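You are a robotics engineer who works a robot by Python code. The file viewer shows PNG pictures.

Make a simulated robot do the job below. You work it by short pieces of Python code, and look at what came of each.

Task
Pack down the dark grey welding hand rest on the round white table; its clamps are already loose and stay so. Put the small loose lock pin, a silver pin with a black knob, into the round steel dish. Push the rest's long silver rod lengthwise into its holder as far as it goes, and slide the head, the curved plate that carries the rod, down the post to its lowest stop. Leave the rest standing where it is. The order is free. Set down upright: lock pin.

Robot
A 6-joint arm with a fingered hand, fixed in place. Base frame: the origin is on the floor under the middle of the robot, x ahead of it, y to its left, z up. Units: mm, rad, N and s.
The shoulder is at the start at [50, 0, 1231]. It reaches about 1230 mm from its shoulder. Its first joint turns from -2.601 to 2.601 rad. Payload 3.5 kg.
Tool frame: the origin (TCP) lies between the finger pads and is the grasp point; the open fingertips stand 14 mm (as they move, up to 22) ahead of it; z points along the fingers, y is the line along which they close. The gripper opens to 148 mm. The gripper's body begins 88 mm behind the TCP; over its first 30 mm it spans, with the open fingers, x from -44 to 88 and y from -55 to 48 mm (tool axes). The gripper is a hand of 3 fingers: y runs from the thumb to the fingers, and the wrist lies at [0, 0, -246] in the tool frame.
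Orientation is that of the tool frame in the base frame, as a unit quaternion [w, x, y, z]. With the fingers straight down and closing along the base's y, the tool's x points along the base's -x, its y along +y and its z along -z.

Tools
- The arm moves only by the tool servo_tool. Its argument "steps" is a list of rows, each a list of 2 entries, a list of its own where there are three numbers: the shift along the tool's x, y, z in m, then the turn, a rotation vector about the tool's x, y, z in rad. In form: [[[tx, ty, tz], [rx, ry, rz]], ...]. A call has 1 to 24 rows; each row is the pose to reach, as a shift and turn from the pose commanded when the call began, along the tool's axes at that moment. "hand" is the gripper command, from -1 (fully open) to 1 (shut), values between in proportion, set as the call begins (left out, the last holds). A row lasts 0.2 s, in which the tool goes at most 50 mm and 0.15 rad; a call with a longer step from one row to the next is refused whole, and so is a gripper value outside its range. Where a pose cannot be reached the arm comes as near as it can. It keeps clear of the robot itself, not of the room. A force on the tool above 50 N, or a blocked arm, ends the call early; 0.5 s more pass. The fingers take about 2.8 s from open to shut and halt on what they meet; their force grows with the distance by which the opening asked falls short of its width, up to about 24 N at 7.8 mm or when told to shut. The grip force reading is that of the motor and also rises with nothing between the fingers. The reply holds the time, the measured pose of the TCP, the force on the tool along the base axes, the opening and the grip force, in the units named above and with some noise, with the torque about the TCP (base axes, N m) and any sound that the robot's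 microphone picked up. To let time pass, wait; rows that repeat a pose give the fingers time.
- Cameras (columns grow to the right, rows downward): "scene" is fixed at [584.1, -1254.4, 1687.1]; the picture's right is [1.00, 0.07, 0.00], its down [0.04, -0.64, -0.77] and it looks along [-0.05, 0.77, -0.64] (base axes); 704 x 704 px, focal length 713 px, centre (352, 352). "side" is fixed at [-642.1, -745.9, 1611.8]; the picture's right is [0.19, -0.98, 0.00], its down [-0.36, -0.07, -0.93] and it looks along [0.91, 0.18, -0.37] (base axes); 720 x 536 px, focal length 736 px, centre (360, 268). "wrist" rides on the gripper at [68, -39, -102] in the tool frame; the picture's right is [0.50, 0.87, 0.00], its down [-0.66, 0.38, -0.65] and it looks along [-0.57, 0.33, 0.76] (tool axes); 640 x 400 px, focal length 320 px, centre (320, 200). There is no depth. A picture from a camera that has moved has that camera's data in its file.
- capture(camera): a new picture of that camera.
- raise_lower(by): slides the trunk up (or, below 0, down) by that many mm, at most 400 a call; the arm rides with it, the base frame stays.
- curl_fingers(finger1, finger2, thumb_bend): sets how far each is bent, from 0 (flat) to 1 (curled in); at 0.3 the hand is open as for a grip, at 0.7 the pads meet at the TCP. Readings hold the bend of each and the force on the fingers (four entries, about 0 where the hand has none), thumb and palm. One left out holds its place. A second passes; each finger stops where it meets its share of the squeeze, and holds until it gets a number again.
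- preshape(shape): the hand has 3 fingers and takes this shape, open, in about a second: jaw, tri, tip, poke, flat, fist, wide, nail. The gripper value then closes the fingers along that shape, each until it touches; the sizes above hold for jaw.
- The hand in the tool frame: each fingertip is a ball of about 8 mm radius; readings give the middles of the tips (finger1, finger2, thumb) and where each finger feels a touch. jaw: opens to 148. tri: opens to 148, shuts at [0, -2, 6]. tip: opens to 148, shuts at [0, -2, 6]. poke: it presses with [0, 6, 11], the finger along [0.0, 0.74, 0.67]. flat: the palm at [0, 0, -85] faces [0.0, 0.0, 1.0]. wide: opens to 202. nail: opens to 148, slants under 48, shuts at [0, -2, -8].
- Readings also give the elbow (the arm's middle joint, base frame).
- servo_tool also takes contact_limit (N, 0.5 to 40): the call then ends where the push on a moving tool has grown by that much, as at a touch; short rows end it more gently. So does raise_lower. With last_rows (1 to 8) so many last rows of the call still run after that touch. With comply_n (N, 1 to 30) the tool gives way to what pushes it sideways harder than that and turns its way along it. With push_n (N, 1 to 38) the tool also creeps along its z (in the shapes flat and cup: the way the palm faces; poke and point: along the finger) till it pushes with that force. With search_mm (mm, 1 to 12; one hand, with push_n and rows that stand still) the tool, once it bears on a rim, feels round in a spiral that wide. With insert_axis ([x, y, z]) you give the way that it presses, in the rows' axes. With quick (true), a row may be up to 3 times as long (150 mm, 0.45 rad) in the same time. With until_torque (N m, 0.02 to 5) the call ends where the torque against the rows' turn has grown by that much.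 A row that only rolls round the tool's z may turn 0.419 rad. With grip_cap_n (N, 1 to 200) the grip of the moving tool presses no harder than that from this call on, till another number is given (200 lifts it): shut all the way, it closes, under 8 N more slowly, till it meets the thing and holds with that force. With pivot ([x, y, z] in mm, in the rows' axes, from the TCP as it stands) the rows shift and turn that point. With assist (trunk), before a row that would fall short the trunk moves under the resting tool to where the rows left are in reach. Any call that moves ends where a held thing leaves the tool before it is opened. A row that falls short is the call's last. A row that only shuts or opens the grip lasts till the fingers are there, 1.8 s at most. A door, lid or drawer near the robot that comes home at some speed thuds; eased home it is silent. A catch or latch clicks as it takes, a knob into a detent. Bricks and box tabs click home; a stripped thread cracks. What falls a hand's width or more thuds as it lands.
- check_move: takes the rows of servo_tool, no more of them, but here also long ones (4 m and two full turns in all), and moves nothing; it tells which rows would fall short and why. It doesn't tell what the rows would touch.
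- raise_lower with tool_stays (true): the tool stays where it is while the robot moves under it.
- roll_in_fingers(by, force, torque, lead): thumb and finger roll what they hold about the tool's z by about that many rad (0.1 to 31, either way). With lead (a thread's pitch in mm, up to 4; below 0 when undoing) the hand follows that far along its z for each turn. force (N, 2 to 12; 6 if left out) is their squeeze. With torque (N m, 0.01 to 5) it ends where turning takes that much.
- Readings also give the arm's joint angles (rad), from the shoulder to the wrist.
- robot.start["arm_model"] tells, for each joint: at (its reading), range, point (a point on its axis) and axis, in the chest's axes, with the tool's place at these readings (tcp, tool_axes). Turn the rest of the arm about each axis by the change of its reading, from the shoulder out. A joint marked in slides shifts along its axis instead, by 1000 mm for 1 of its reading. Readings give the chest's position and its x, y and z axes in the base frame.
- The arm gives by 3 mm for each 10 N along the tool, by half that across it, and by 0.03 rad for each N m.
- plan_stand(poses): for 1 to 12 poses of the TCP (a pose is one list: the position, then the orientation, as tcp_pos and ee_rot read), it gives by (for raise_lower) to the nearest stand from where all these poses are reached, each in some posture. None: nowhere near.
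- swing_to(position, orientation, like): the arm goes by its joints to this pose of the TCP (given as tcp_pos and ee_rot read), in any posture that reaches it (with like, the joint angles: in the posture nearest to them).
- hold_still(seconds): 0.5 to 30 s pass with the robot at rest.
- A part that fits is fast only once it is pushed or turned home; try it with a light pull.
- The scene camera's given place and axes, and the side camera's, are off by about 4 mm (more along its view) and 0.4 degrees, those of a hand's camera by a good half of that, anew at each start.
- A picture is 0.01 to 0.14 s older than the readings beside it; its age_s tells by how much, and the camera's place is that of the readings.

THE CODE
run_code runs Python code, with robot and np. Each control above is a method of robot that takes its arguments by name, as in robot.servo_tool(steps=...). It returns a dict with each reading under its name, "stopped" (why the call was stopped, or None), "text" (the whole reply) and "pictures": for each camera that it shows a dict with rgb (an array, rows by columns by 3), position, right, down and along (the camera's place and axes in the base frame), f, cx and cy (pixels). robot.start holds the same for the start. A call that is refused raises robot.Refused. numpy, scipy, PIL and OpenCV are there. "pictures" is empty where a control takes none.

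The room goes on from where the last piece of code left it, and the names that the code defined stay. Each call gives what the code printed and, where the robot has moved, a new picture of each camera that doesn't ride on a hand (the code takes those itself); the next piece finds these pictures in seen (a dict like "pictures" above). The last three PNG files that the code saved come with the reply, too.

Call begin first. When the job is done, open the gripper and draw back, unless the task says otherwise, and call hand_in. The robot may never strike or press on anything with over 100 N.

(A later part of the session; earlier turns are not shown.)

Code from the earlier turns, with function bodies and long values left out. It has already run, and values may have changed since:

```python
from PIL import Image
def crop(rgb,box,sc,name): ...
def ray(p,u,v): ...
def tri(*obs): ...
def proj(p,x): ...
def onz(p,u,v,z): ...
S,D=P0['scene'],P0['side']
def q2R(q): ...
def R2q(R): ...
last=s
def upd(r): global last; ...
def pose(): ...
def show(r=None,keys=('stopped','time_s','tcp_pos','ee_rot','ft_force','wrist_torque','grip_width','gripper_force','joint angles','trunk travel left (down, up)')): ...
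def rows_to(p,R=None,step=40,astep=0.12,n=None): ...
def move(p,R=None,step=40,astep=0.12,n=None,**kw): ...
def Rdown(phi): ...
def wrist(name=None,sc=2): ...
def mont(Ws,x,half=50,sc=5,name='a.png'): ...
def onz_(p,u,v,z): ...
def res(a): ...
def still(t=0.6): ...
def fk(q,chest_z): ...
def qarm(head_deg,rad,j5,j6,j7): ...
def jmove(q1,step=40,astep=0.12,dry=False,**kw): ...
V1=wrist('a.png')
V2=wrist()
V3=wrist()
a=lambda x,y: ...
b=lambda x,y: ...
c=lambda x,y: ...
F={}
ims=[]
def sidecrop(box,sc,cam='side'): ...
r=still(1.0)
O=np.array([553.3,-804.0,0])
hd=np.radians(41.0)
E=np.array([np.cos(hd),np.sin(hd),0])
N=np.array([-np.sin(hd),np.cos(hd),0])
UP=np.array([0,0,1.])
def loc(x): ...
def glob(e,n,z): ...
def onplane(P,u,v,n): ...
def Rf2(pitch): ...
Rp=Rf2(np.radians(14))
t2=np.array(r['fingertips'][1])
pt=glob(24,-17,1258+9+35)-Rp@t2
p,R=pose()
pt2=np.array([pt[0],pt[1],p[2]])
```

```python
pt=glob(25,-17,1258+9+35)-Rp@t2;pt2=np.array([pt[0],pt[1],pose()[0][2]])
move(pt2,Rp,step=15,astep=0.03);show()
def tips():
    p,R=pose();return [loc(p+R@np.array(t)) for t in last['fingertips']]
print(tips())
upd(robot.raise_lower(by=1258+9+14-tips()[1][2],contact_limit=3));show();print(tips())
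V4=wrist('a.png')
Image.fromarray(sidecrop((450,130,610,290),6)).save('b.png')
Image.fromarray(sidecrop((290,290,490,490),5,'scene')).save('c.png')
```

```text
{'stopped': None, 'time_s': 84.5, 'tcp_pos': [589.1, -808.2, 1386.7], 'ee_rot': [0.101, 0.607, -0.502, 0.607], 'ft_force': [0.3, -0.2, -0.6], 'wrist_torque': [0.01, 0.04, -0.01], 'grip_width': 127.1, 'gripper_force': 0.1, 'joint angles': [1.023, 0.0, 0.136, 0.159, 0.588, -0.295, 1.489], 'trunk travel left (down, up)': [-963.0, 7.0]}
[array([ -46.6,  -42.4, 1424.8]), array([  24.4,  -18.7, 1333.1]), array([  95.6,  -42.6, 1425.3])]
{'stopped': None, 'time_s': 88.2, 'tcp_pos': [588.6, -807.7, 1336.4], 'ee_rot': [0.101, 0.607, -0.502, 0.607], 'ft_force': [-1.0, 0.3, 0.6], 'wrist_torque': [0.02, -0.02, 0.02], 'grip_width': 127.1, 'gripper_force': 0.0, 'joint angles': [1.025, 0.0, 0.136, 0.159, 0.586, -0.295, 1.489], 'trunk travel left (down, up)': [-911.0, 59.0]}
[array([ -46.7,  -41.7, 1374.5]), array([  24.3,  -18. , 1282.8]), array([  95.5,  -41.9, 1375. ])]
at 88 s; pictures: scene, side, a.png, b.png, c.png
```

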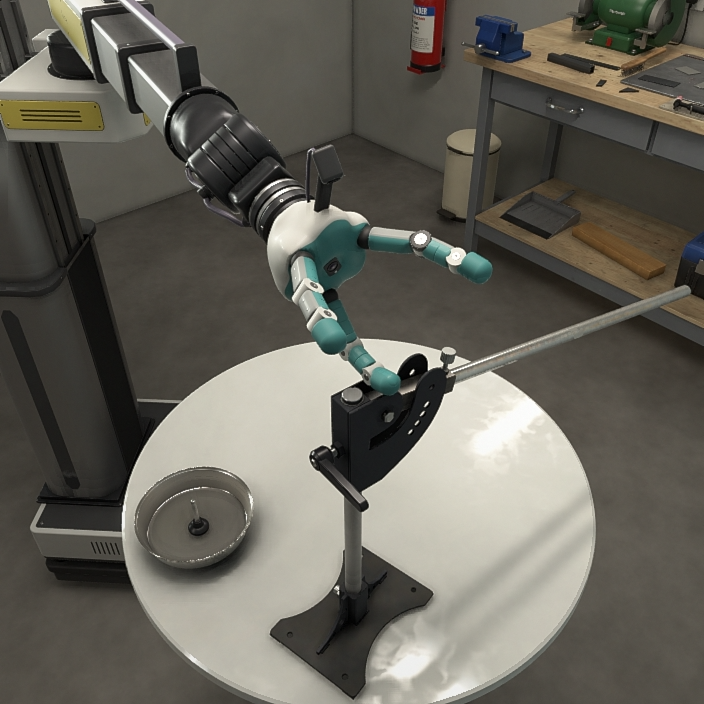

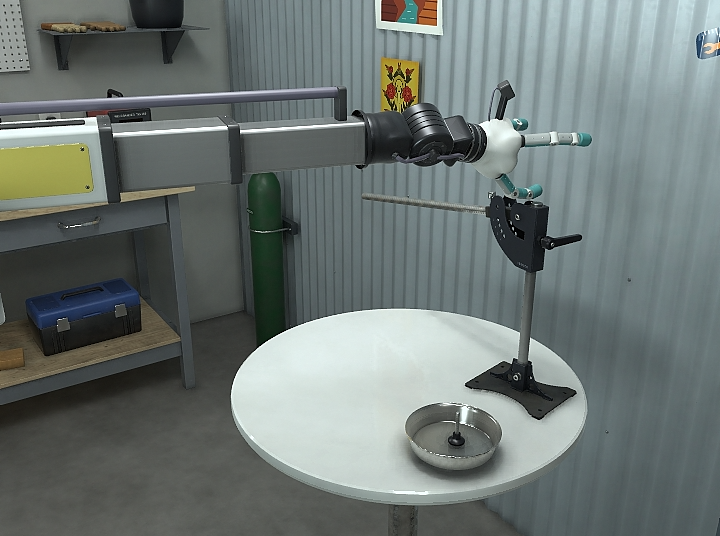

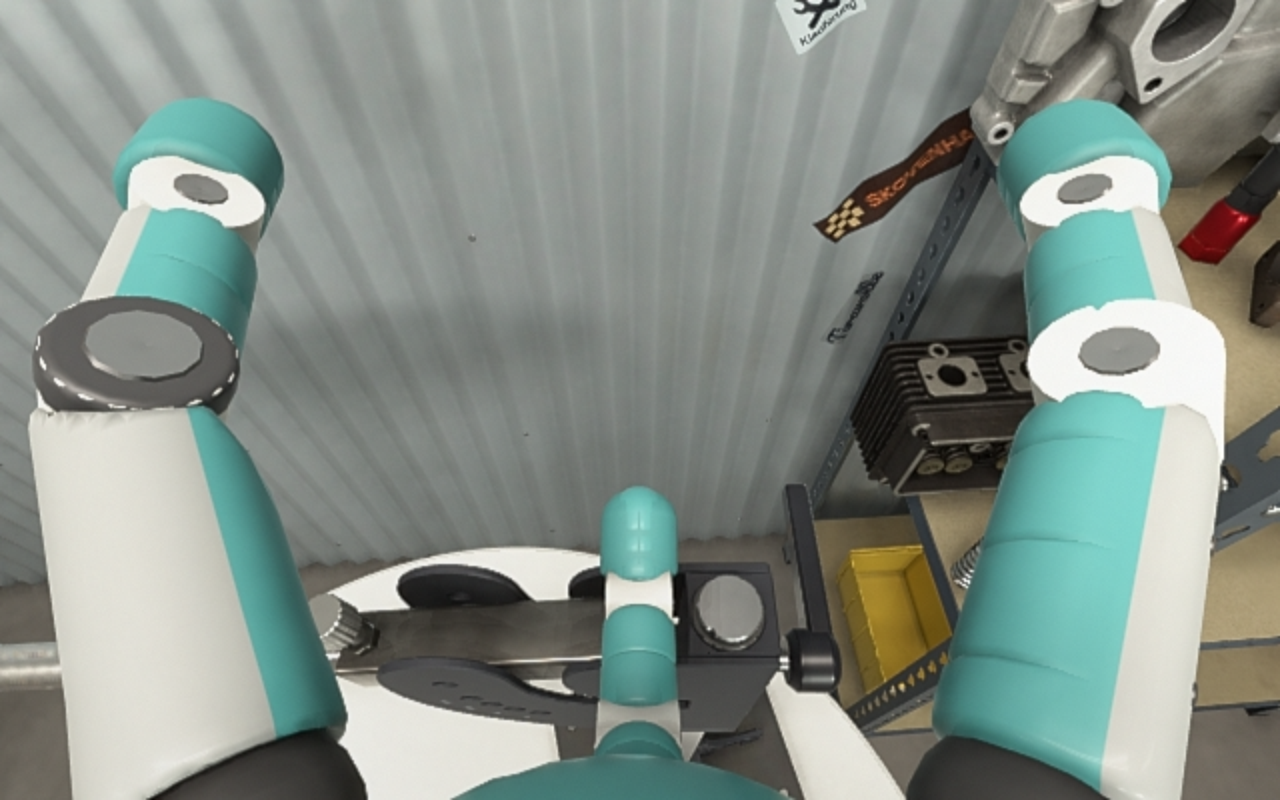

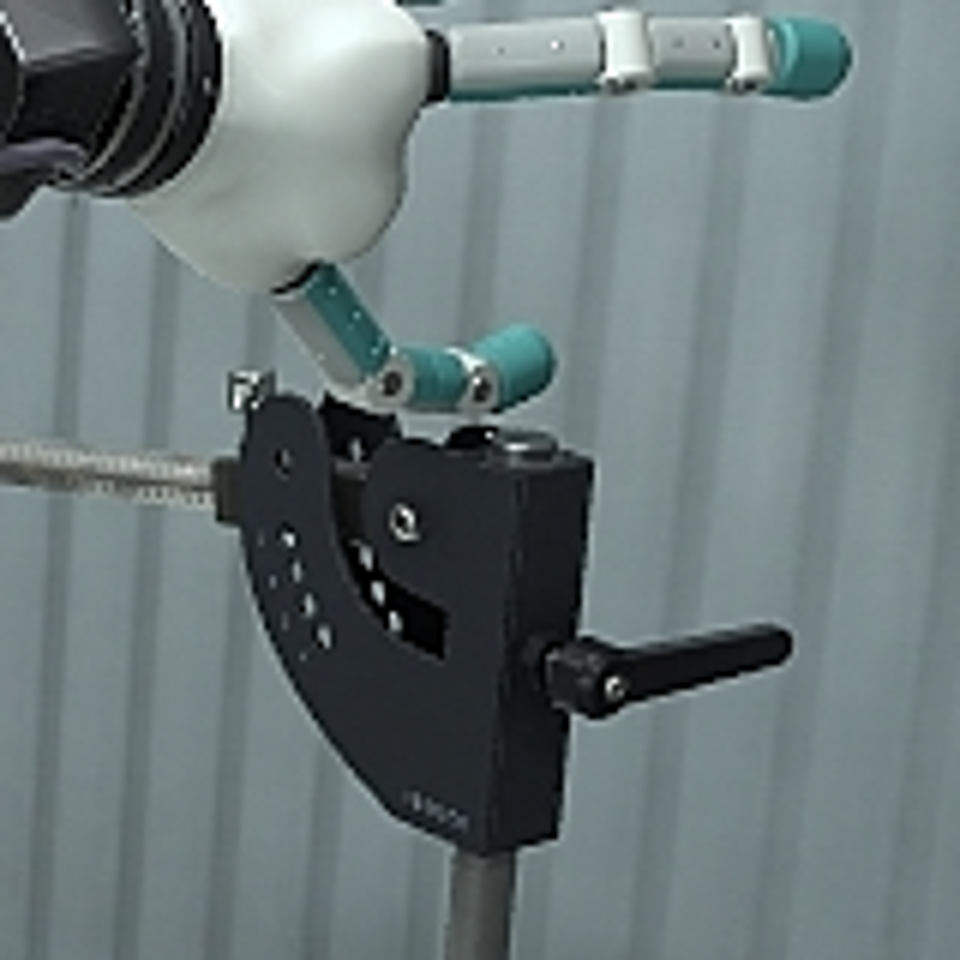

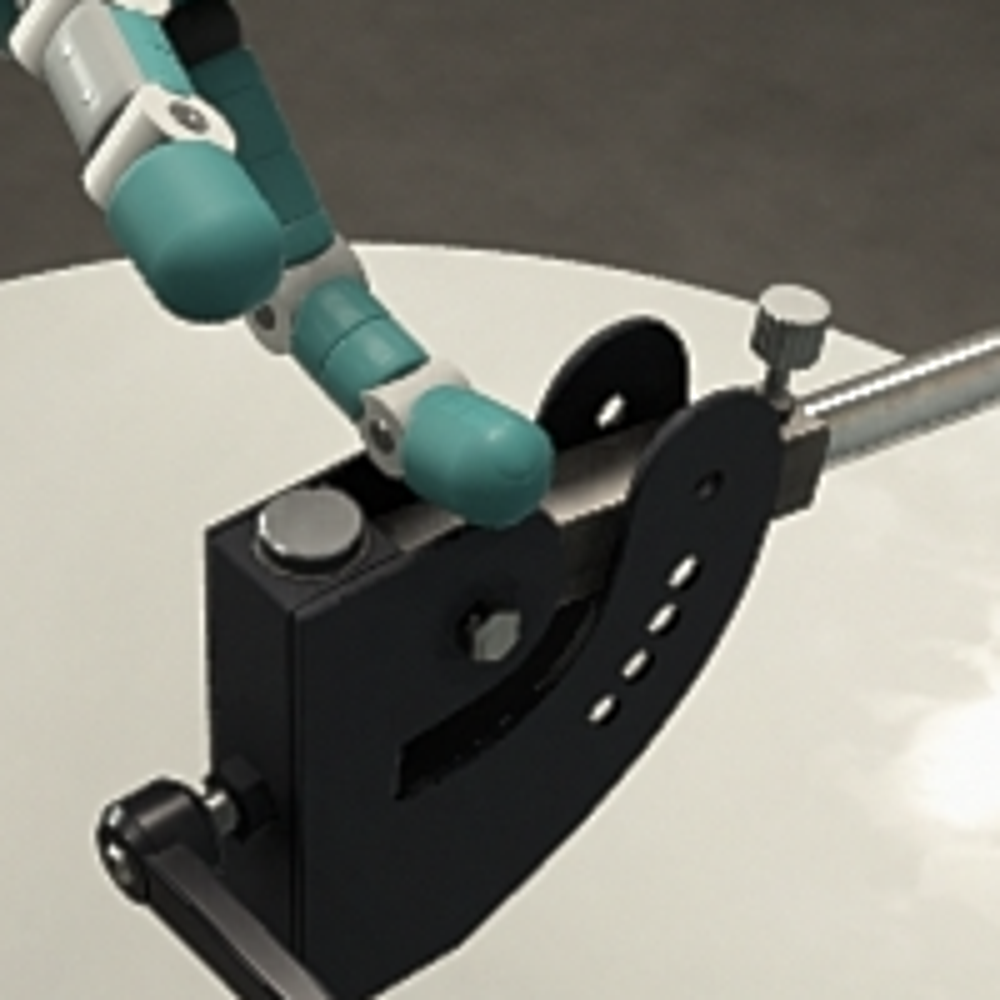

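```python
def rep(tag=''):
    r=last;f=np.array(r.get('mean force',r['ft_force']))
    print(tag,'stop' if r['stopped'] else '-', 'tcp',loc(r['tcp_pos']),'F(e,n,z)',np.round([f@E,f@N,f[2]],1),'T',r['wrist_torque'],'tip2',tips()[1],'bend',r['bend'],'ff',r['finger forces'],r.get('touch'),r.get('sound',''))
upd(robot.raise_lower(by=-22,contact_limit=3));rep();still();rep()
for i in range(4):
    upd(robot.raise_lower(by=-3,contact_limit=8));st=last['stopped'];still();rep(str(st)[:10])
    if last['mean force'][2]>20:break
V5=wrist('a.png')
Image.fromarray(sidecrop((450,130,610,290),6)).save('b.png')
Image.fromarray(sidecrop((290,290,490,490),5,'scene')).save('c.png')
```

```text
- tcp [  24.2  -28.1 1314.9] F(e,n,z) [ 0.3  0.5 -0.5] T [0.01, 0.04, 0.01] tip2 [  24.2  -20.  1261.3] bend [0.3, 0.45, 0.32] ff [0.0, 0.1, 0.1, 0.0, 0.0, 0.0] None 
 - tcp [  24.4  -28.1 1314.9] F(e,n,z) [-0.2 -0.3 -0.2] T [0.0, 0.01, 0.01] tip2 [  24.4  -20.1 1261.3] bend [0.3, 0.45, 0.32] ff [0.0, 0.0, 0.1, 0.0, 0.0, 0.0] None 
None - tcp [  24.6  -26.1 1310.2] F(e,n,z) [-0.2 -0.2  0.3] T [0.02, 0.01, 0.03] tip2 [  24.6  -18.2 1256.6] bend [0.3, 0.45, 0.32] ff [0.0, 0.1, 0.0, 0.0, 0.0, 0.0] None 
None - tcp [  24.4  -26.1 1308. ] F(e,n,z) [0.1 0.1 0. ] T [0.01, 0.03, 0.0] tip2 [  24.6  -18.5 1253.8] bend [0.3, 0.45, 0.32] ff [0.1, 0.2, 0.0, 0.0, 0.1, 0.0] None 
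None - tcp [  23.8  -26.1 1305.2] F(e,n,z) [-0.   0.1 -0.2] T [-0.02, 0.0, 0.02] tip2 [  23.9  -18.4 1251. ] bend [0.3, 0.45, 0.32] ff [0.0, 0.0, 0.0, 0.0, 0.0, 0.0] None 
None - tcp [  23.7  -27.1 1302.3] F(e,n,z) [0.2 0.1 0. ] T [0.02, 0.03, -0.01] tip2 [  23.7  -19.5 1248.1] bend [0.3, 0.45, 0.32] ff [0.1, 0.0, 0.0, 0.1, 0.0, 0.1] None
at 96 s; pictures: scene, side, a.png, b.png, c.png
```

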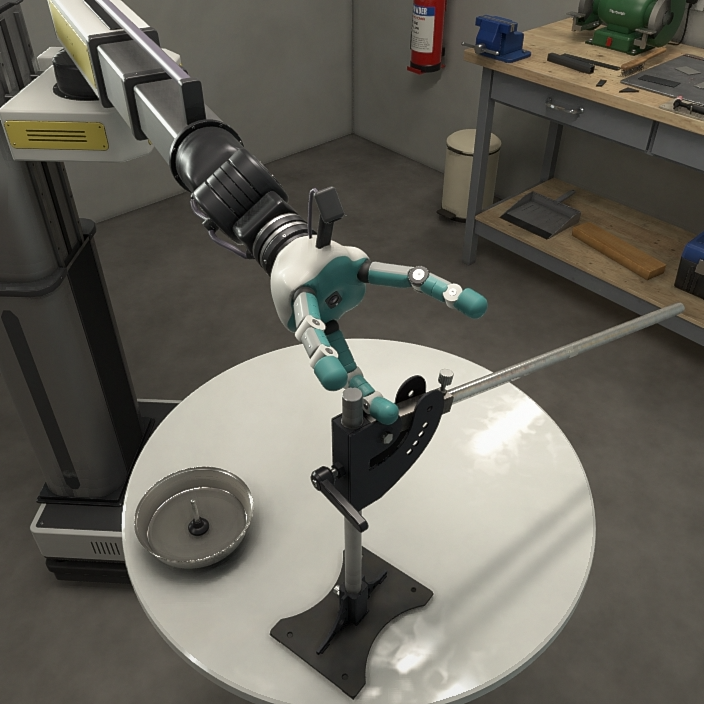

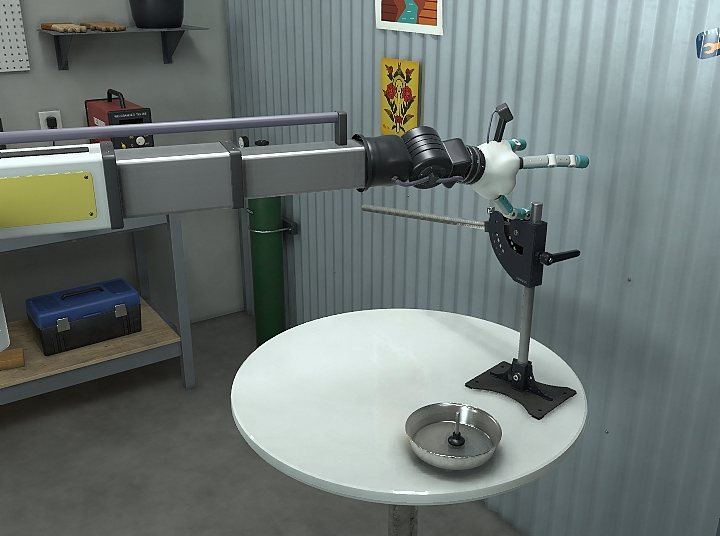

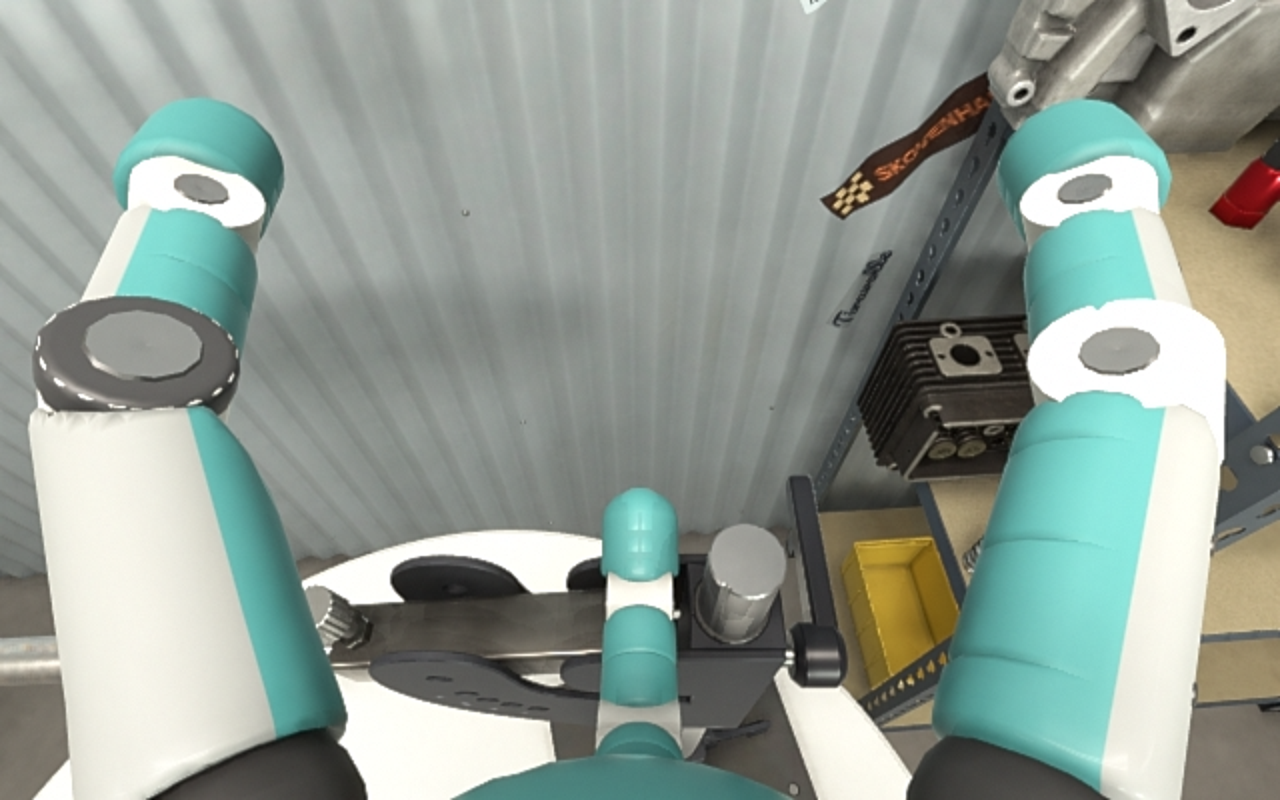

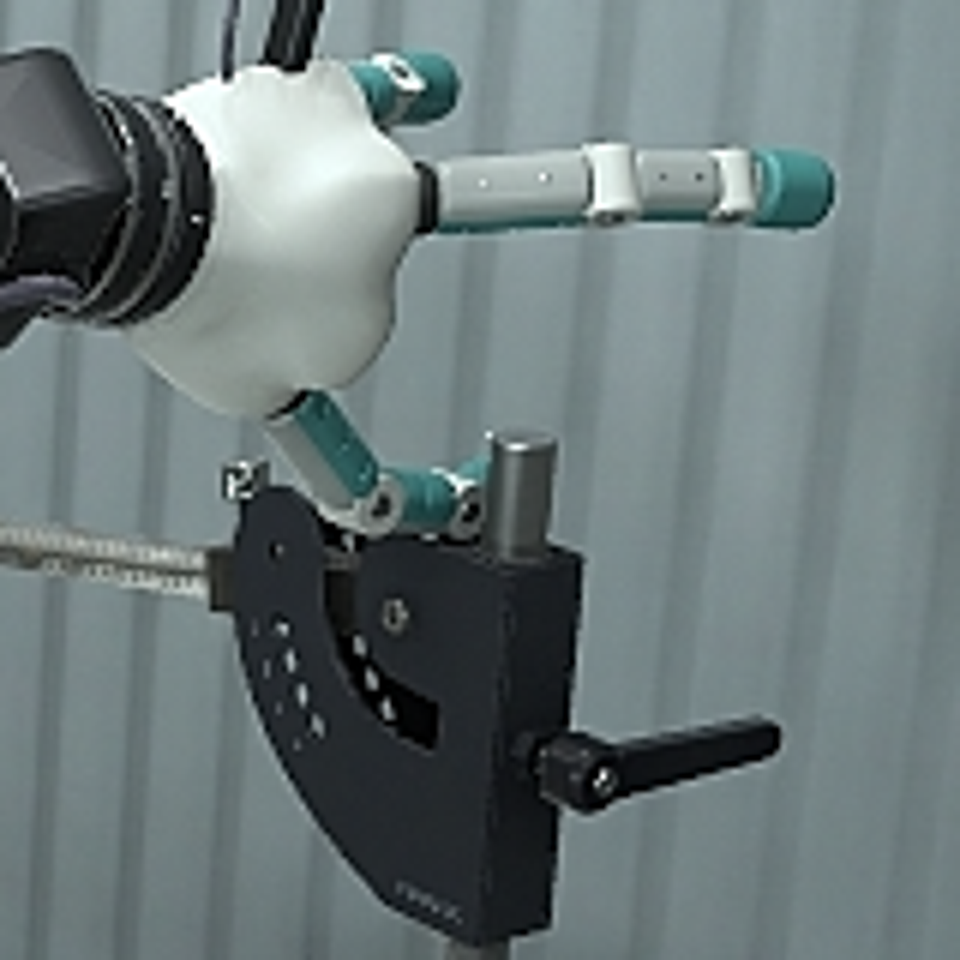

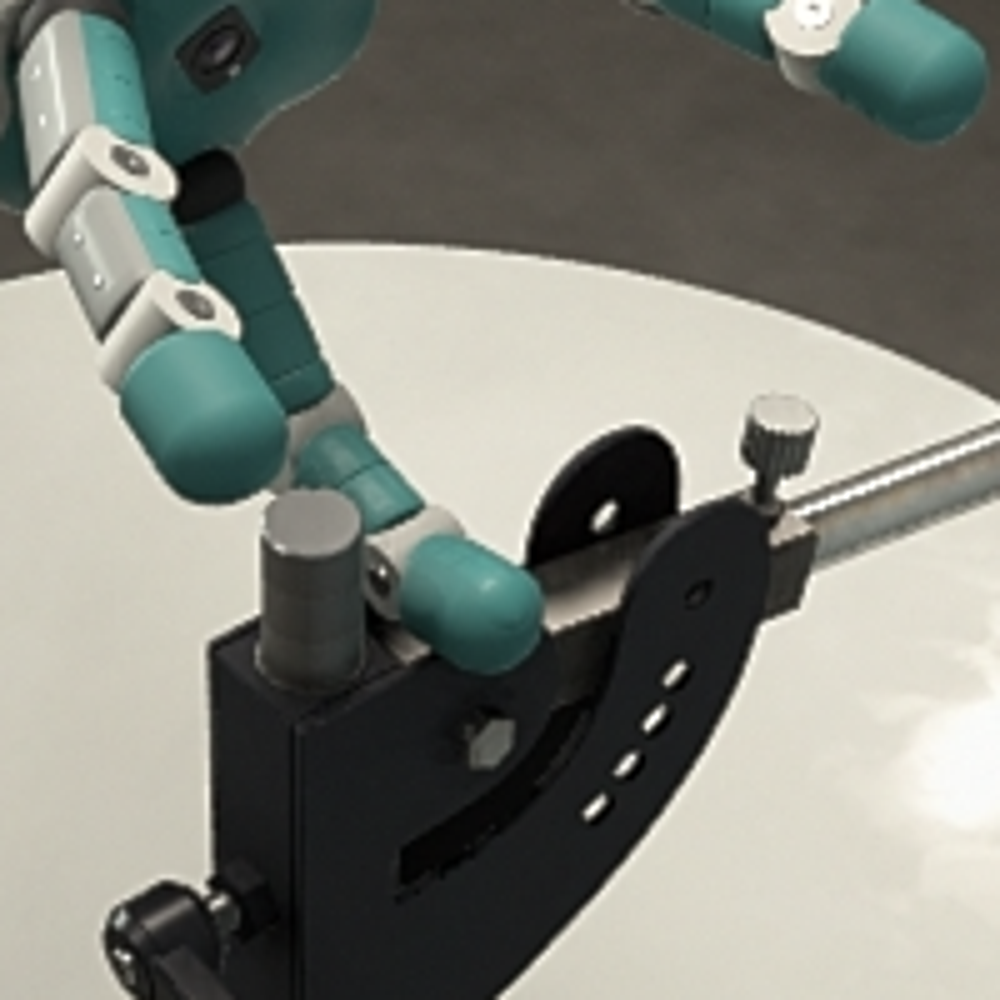

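```python
for i in range(3):
    upd(robot.raise_lower(by=-35,contact_limit=6));st=last['stopped'];rep('mv');still();rep(str(st)[:10])
    if st:break
V6=wrist('a.png')
Image.fromarray(sidecrop((440,230,620,430),5)).save('b.png')
```

```text
mv - tcp [  23.5  -27.1 1266.5] F(e,n,z) [0.6 0.7 0.2] T [0.0, -0.01, 0.05] tip2 [  23.1  -20.1 1212.8] bend [0.3, 0.45, 0.32] ff [0.0, 0.0, 0.0, 0.0, 0.0, 0.0] None 
None - tcp [  23.4  -27.1 1266.5] F(e,n,z) [-0.3 -0.1  0.1] T [-0.02, -0.02, 0.04] tip2 [  23.7  -19.3 1212.5] bend [0.3, 0.45, 0.32] ff [0.0, 0.0, 0.0, 0.0, 0.0, 0.0] None 
mv - tcp [  23.3  -26.5 1232.2] F(e,n,z) [-0.5 -0.1  1. ] T [-0.04, -0.02, 0.0] tip2 [  23.6  -18.5 1178.2] bend [0.3, 0.45, 0.32] ff [0.0, 0.2, 0.0, 0.0, 0.1, 0.1] None 
None - tcp [  23.4  -26.6 1232.2] F(e,n,z) [ 0.4 -0.1  0.1] T [-0.03, 0.01, 0.03] tip2 [  23.6  -18.5 1178.2] bend [0.3, 0.45, 0.32] ff [0.0, 0.2, 0.0, 0.0, 0.1, 0.1] None 
mv - tcp [  24.3  -27.1 1196.9] F(e,n,z) [ 0.5 -0.4  0. ] T [0.02, 0.0, -0.01] tip2 [  24.5  -20.  1143.1] bend [0.3, 0.46, 0.32] ff [0.0, 0.3, 0.0, 0.1, 0.0, 0.0] None 
None - tcp [  24.3  -27.1 1196.9] F(e,n,z) [-0.1  0.   0.1] T [0.0, -0.02, 0.0] tip2 [  24.9  -20.  1142.7] bend [0.3, 0.45, 0.32] ff [0.1, 0.2, 0.0, 0.0, 0.1, 0.1] None
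at 107 s; pictures: scene, side, a.png, b.png
```

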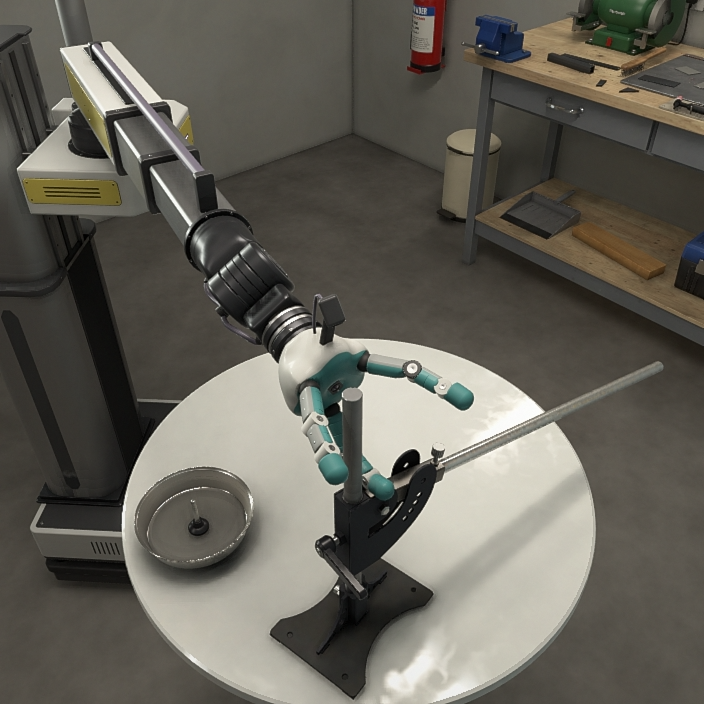

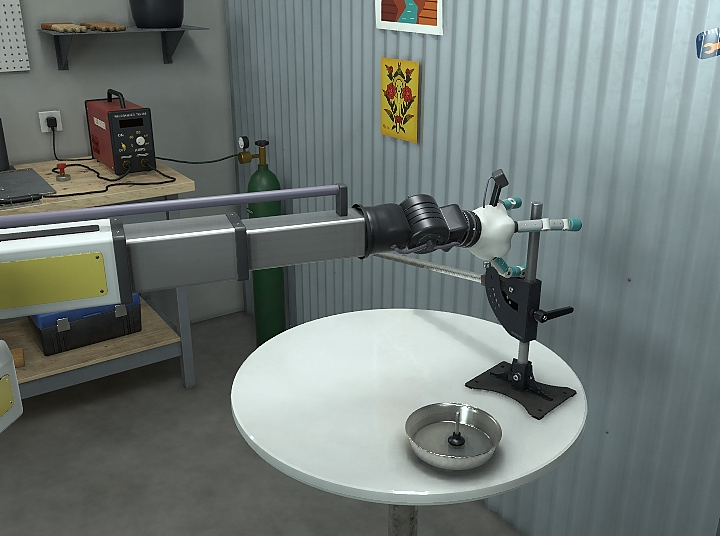

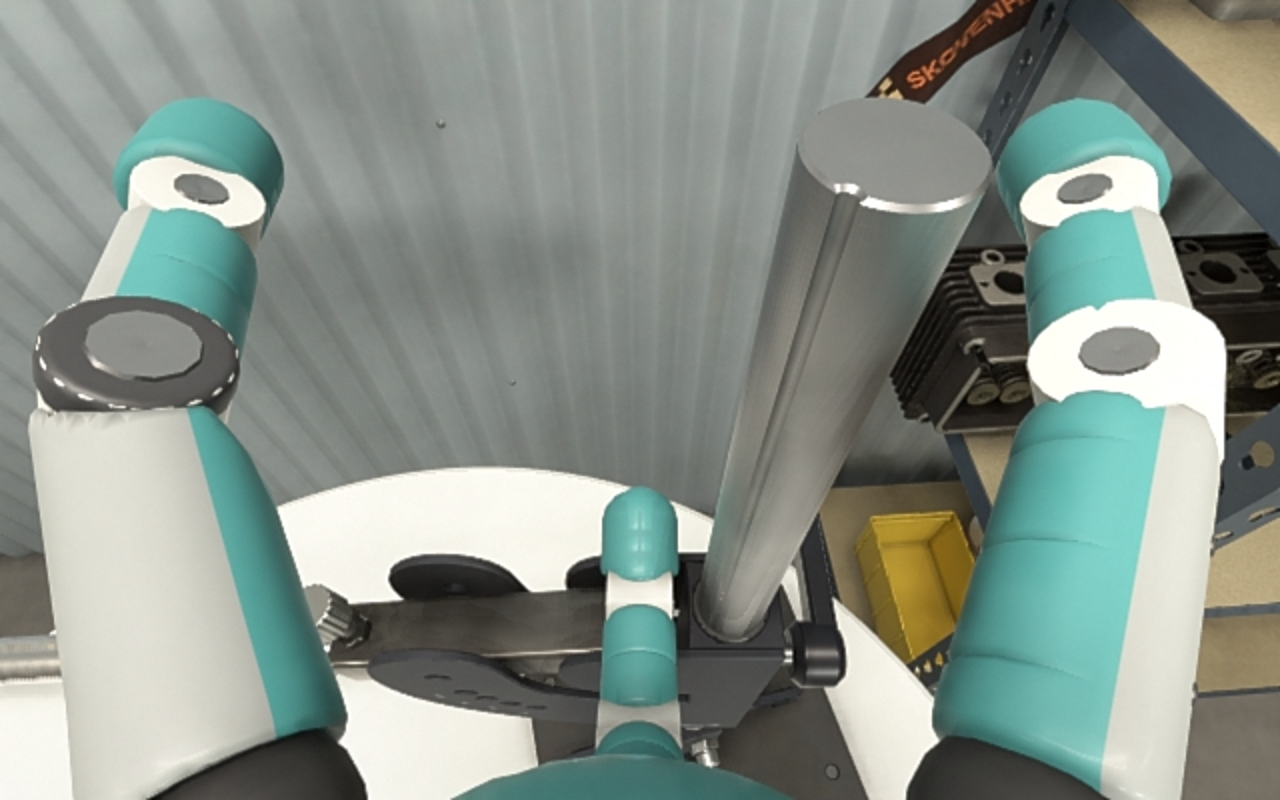

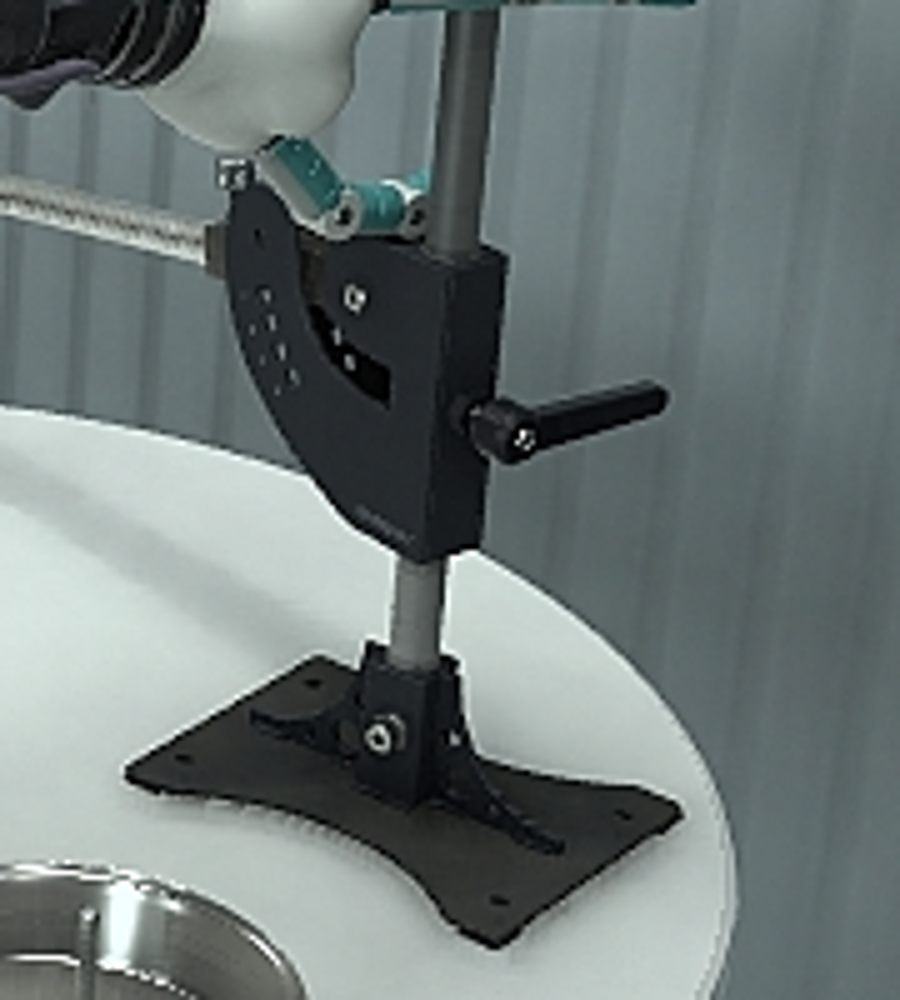

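```python
for i in range(8):
    upd(robot.raise_lower(by=-15 if i<2 else -5,contact_limit=4));st=last['stopped'];rep('mv');still();rep(str(st)[:10])
    if st or last['mean force'][2]>3:break
print(last['text'])
V7=wrist('a.png')
Image.fromarray(sidecrop((440,230,620,430),5)).save('b.png')
Image.fromarray(sidecrop((260,480,480,704),4,'scene')).save('c.png')
```

```text
mv - tcp [  23.6  -27.7 1182.2] F(e,n,z) [-0.9  0.2  1. ] T [0.0, 0.0, 0.03] tip2 [  24.3  -20.6 1128. ] bend [0.3, 0.45, 0.32] ff [0.0, 0.1, 0.1, 0.0, 0.0, 0.1] None 
None - tcp [  23.6  -27.7 1182.4] F(e,n,z) [0.1 0.5 0.3] T [0.02, -0.01, 0.01] tip2 [  24.3  -20.6 1128.2] bend [0.3, 0.45, 0.32] ff [0.0, 0.1, 0.1, 0.1, 0.1, 0.0] None 
mv stop tcp [  22.2  -25.  1169.2] F(e,n,z) [ 0.6 -2.1 10.1] T [0.21, 0.16, 0.0] tip2 [  22.9  -18.7 1117.3] bend [0.3, 0.46, 0.32] ff [0.0, 10.8, 0.0, 0.0, 0.1, 0.0] [None, [-62.7, 35.1, -20.7], None] 
the force  - tcp [  22.7  -25.  1169. ] F(e,n,z) [ 0.9 -2.6 12.7] T [0.3, 0.17, -0.05] tip2 [  22.3  -18.1 1117.5] bend [0.3, 0.46, 0.32] ff [0.0, 13.3, 0.1, 0.0, 0.1, 0.0] [None, [-60.1, 35.7, -20.6], None] 
time_s: 110.8
tcp_pos: [586.8, -808.0, 1169.0]
ee_rot: [0.102, 0.606, -0.504, 0.607]
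ft_force: [2.7, -1.2, 13.1]
mean force: [2.37, -1.34, 12.67]
wrist_torque: [0.3, 0.17, -0.05]
grip_width: 126.8
gripper_force: 6.6
shape: fingers
bend: [0.3, 0.46, 0.32]
finger forces: [0.0, 13.3, 0.1, 0.0, 0.1, 0.0]
fingertips: [[70.9, 40.8, 6.1], [-44.4, 26.3, 5.8], [-0.1, -82.4, 6.1]]
touch: [-, [-60.1, 35.7, -20.6], -]
joint angles: [1.025, 0.0, 0.136, 0.159, 0.581, -0.295, 1.499]
elbow: [380.7, -541.7, 1227.2]
trunk travel left (down, up): [-745.0, 225.0]
chest position: [0.6, 1.8, 1228.2]
chest axes: [[1.0, 0.0003, 0.0004], [-0.0003, 1.0, -0.0009], [-0.0004, 0.0009, 1.0]]
at 111 s; pictures: scene, side, a.png, b.png, c.png
```

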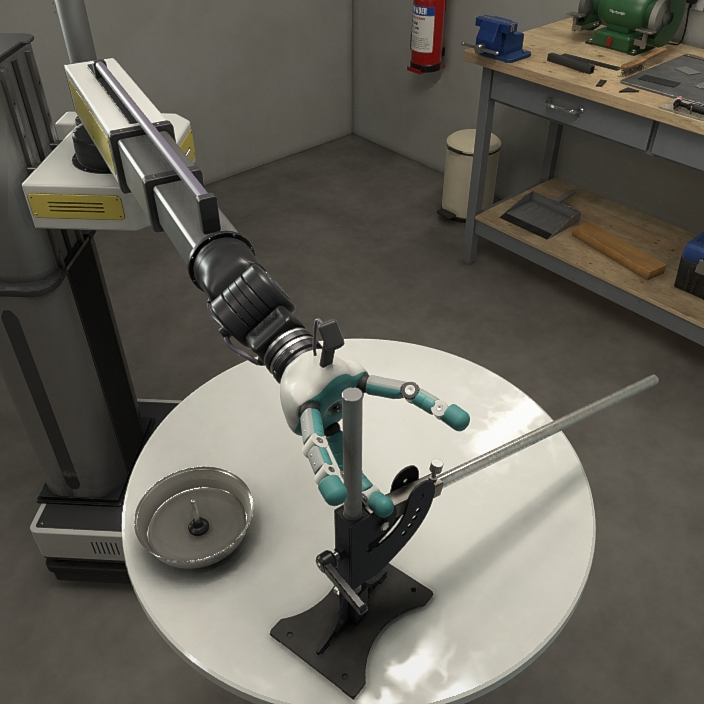

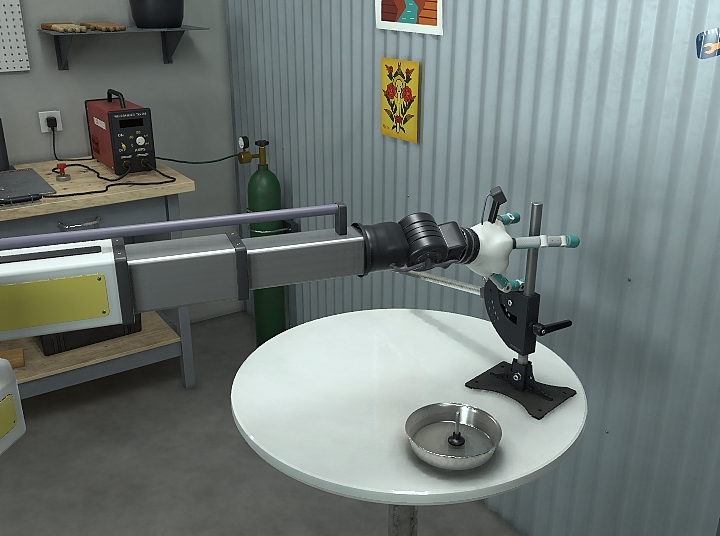

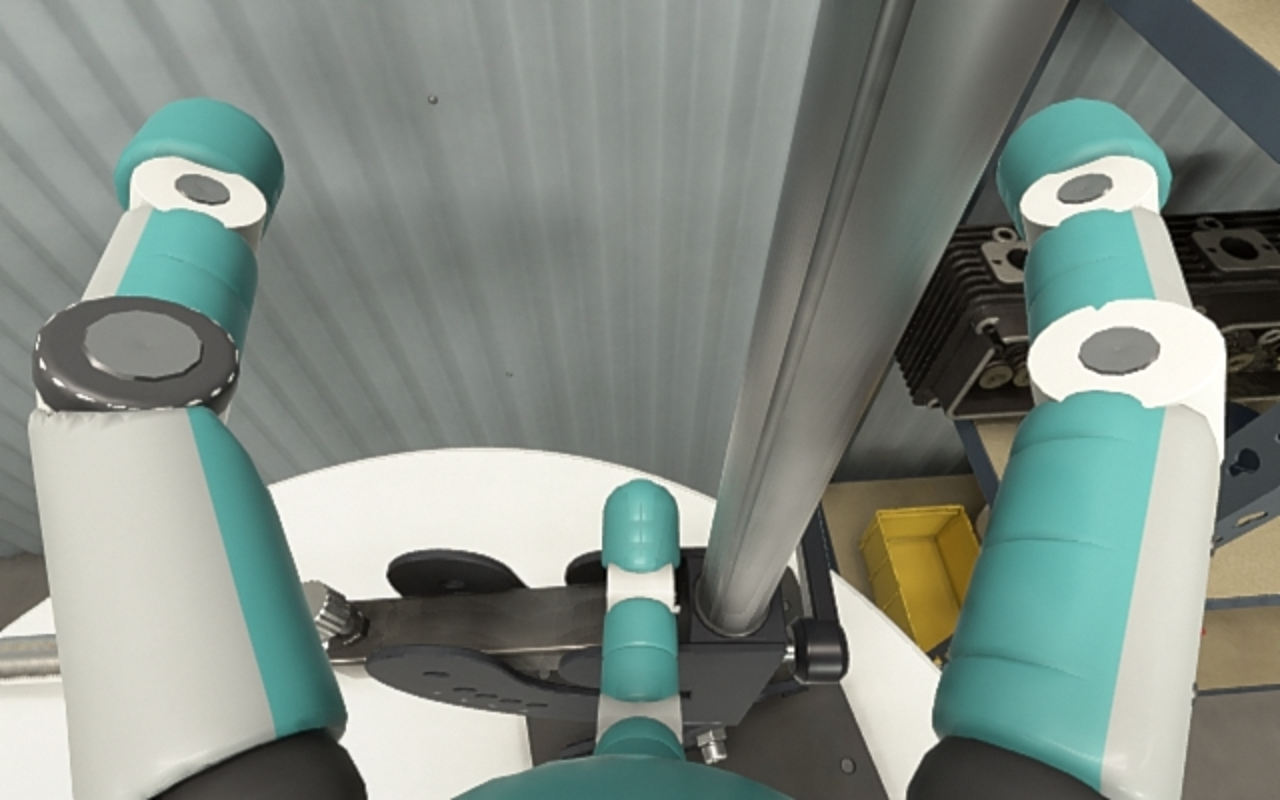

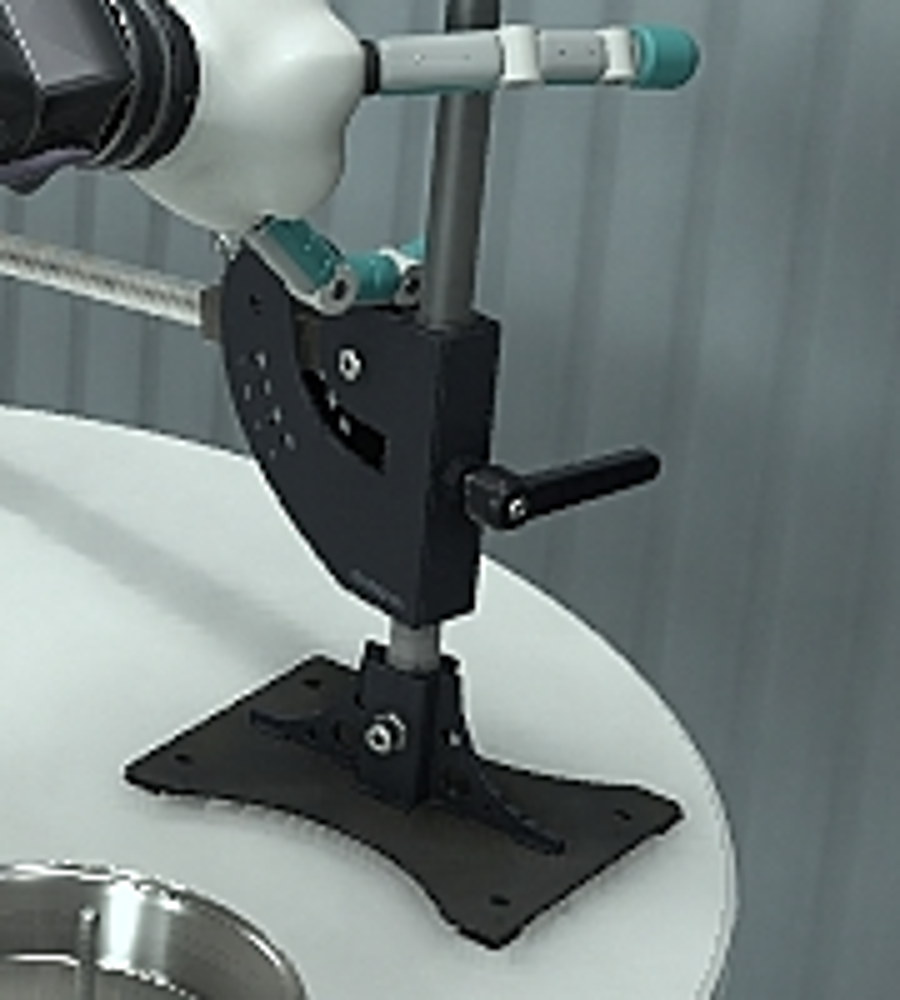

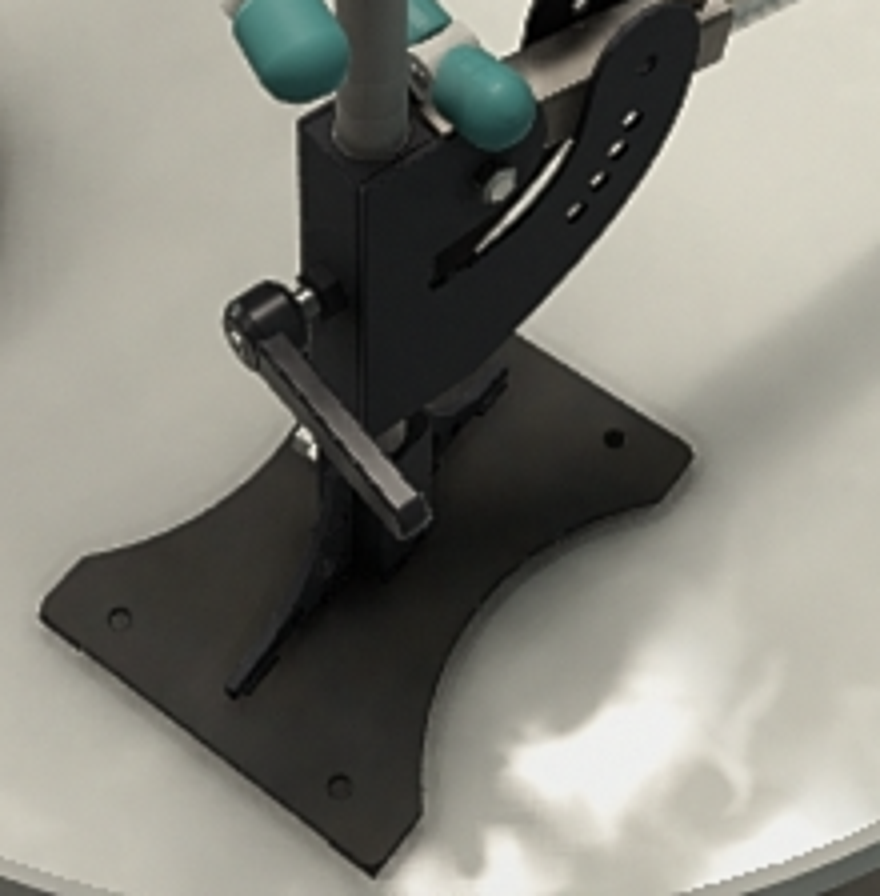

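```python
still(1.5);rep('hold')
A0=sidecrop((490,320,570,400),8)
upd(robot.raise_lower(by=-1.2,contact_limit=6));rep('mv');still(1.5);rep('hold')
A1=sidecrop((490,320,570,400),8)
upd(robot.raise_lower(by=12,contact_limit=30));rep('up');still(1.0);rep('hold')
A2=sidecrop((490,320,570,400),8)
Image.fromarray(np.hstack([A0,A1,A2])).save('a.png')
```

```text
hold - tcp [  22.6  -25.6 1170. ] F(e,n,z) [ 1.3 -2.6 13.9] T [0.34, 0.14, -0.05] tip2 [  21.6  -19.2 1119.5] bend [0.3, 0.47, 0.32] ff [0.1, 13.1, 0.0, 0.0, 0.1, 0.1] [None, [-60.8, 35.9, -20.6], None] 
mv - tcp [  21.3  -24.  1168. ] F(e,n,z) [ 1.8 -1.2 15.8] T [0.42, 0.24, -0.03] tip2 [  22.   -19.1 1118.3] bend [0.3, 0.47, 0.32] ff [0.0, 16.0, 0.0, 0.0, 0.1, 0.0] [None, [-61.6, 35.2, -21.1], None] 
hold - tcp [  21.4  -23.8 1167.8] F(e,n,z) [ 1.  -1.5 15.2] T [0.38, 0.26, -0.03] tip2 [  22.1  -18.9 1118.1] bend [0.3, 0.47, 0.32] ff [0.1, 14.1, 0.0, 0.1, 0.1, 0.0] [None, [-60.2, 35.0, -19.9], None] 
up - tcp [  22.4  -26.1 1180.6] F(e,n,z) [-0.5 -0.4  0.1] T [0.03, -0.02, 0.0] tip2 [  22.8  -19.4 1126.8] bend [0.3, 0.45, 0.31] ff [0.0, 0.1, 0.1, 0.0, 0.0, 0.0] None 
hold - tcp [  22.6  -26.3 1180.7] F(e,n,z) [ 0.3 -0.1 -0. ] T [0.01, -0.02, -0.01] tip2 [  23.   -19.6 1126.9] bend [0.3, 0.45, 0.32] ff [0.0, 0.0, 0.0, 0.1, 0.0, 0.0] None
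at 117 s; pictures: scene, side, a.png
```

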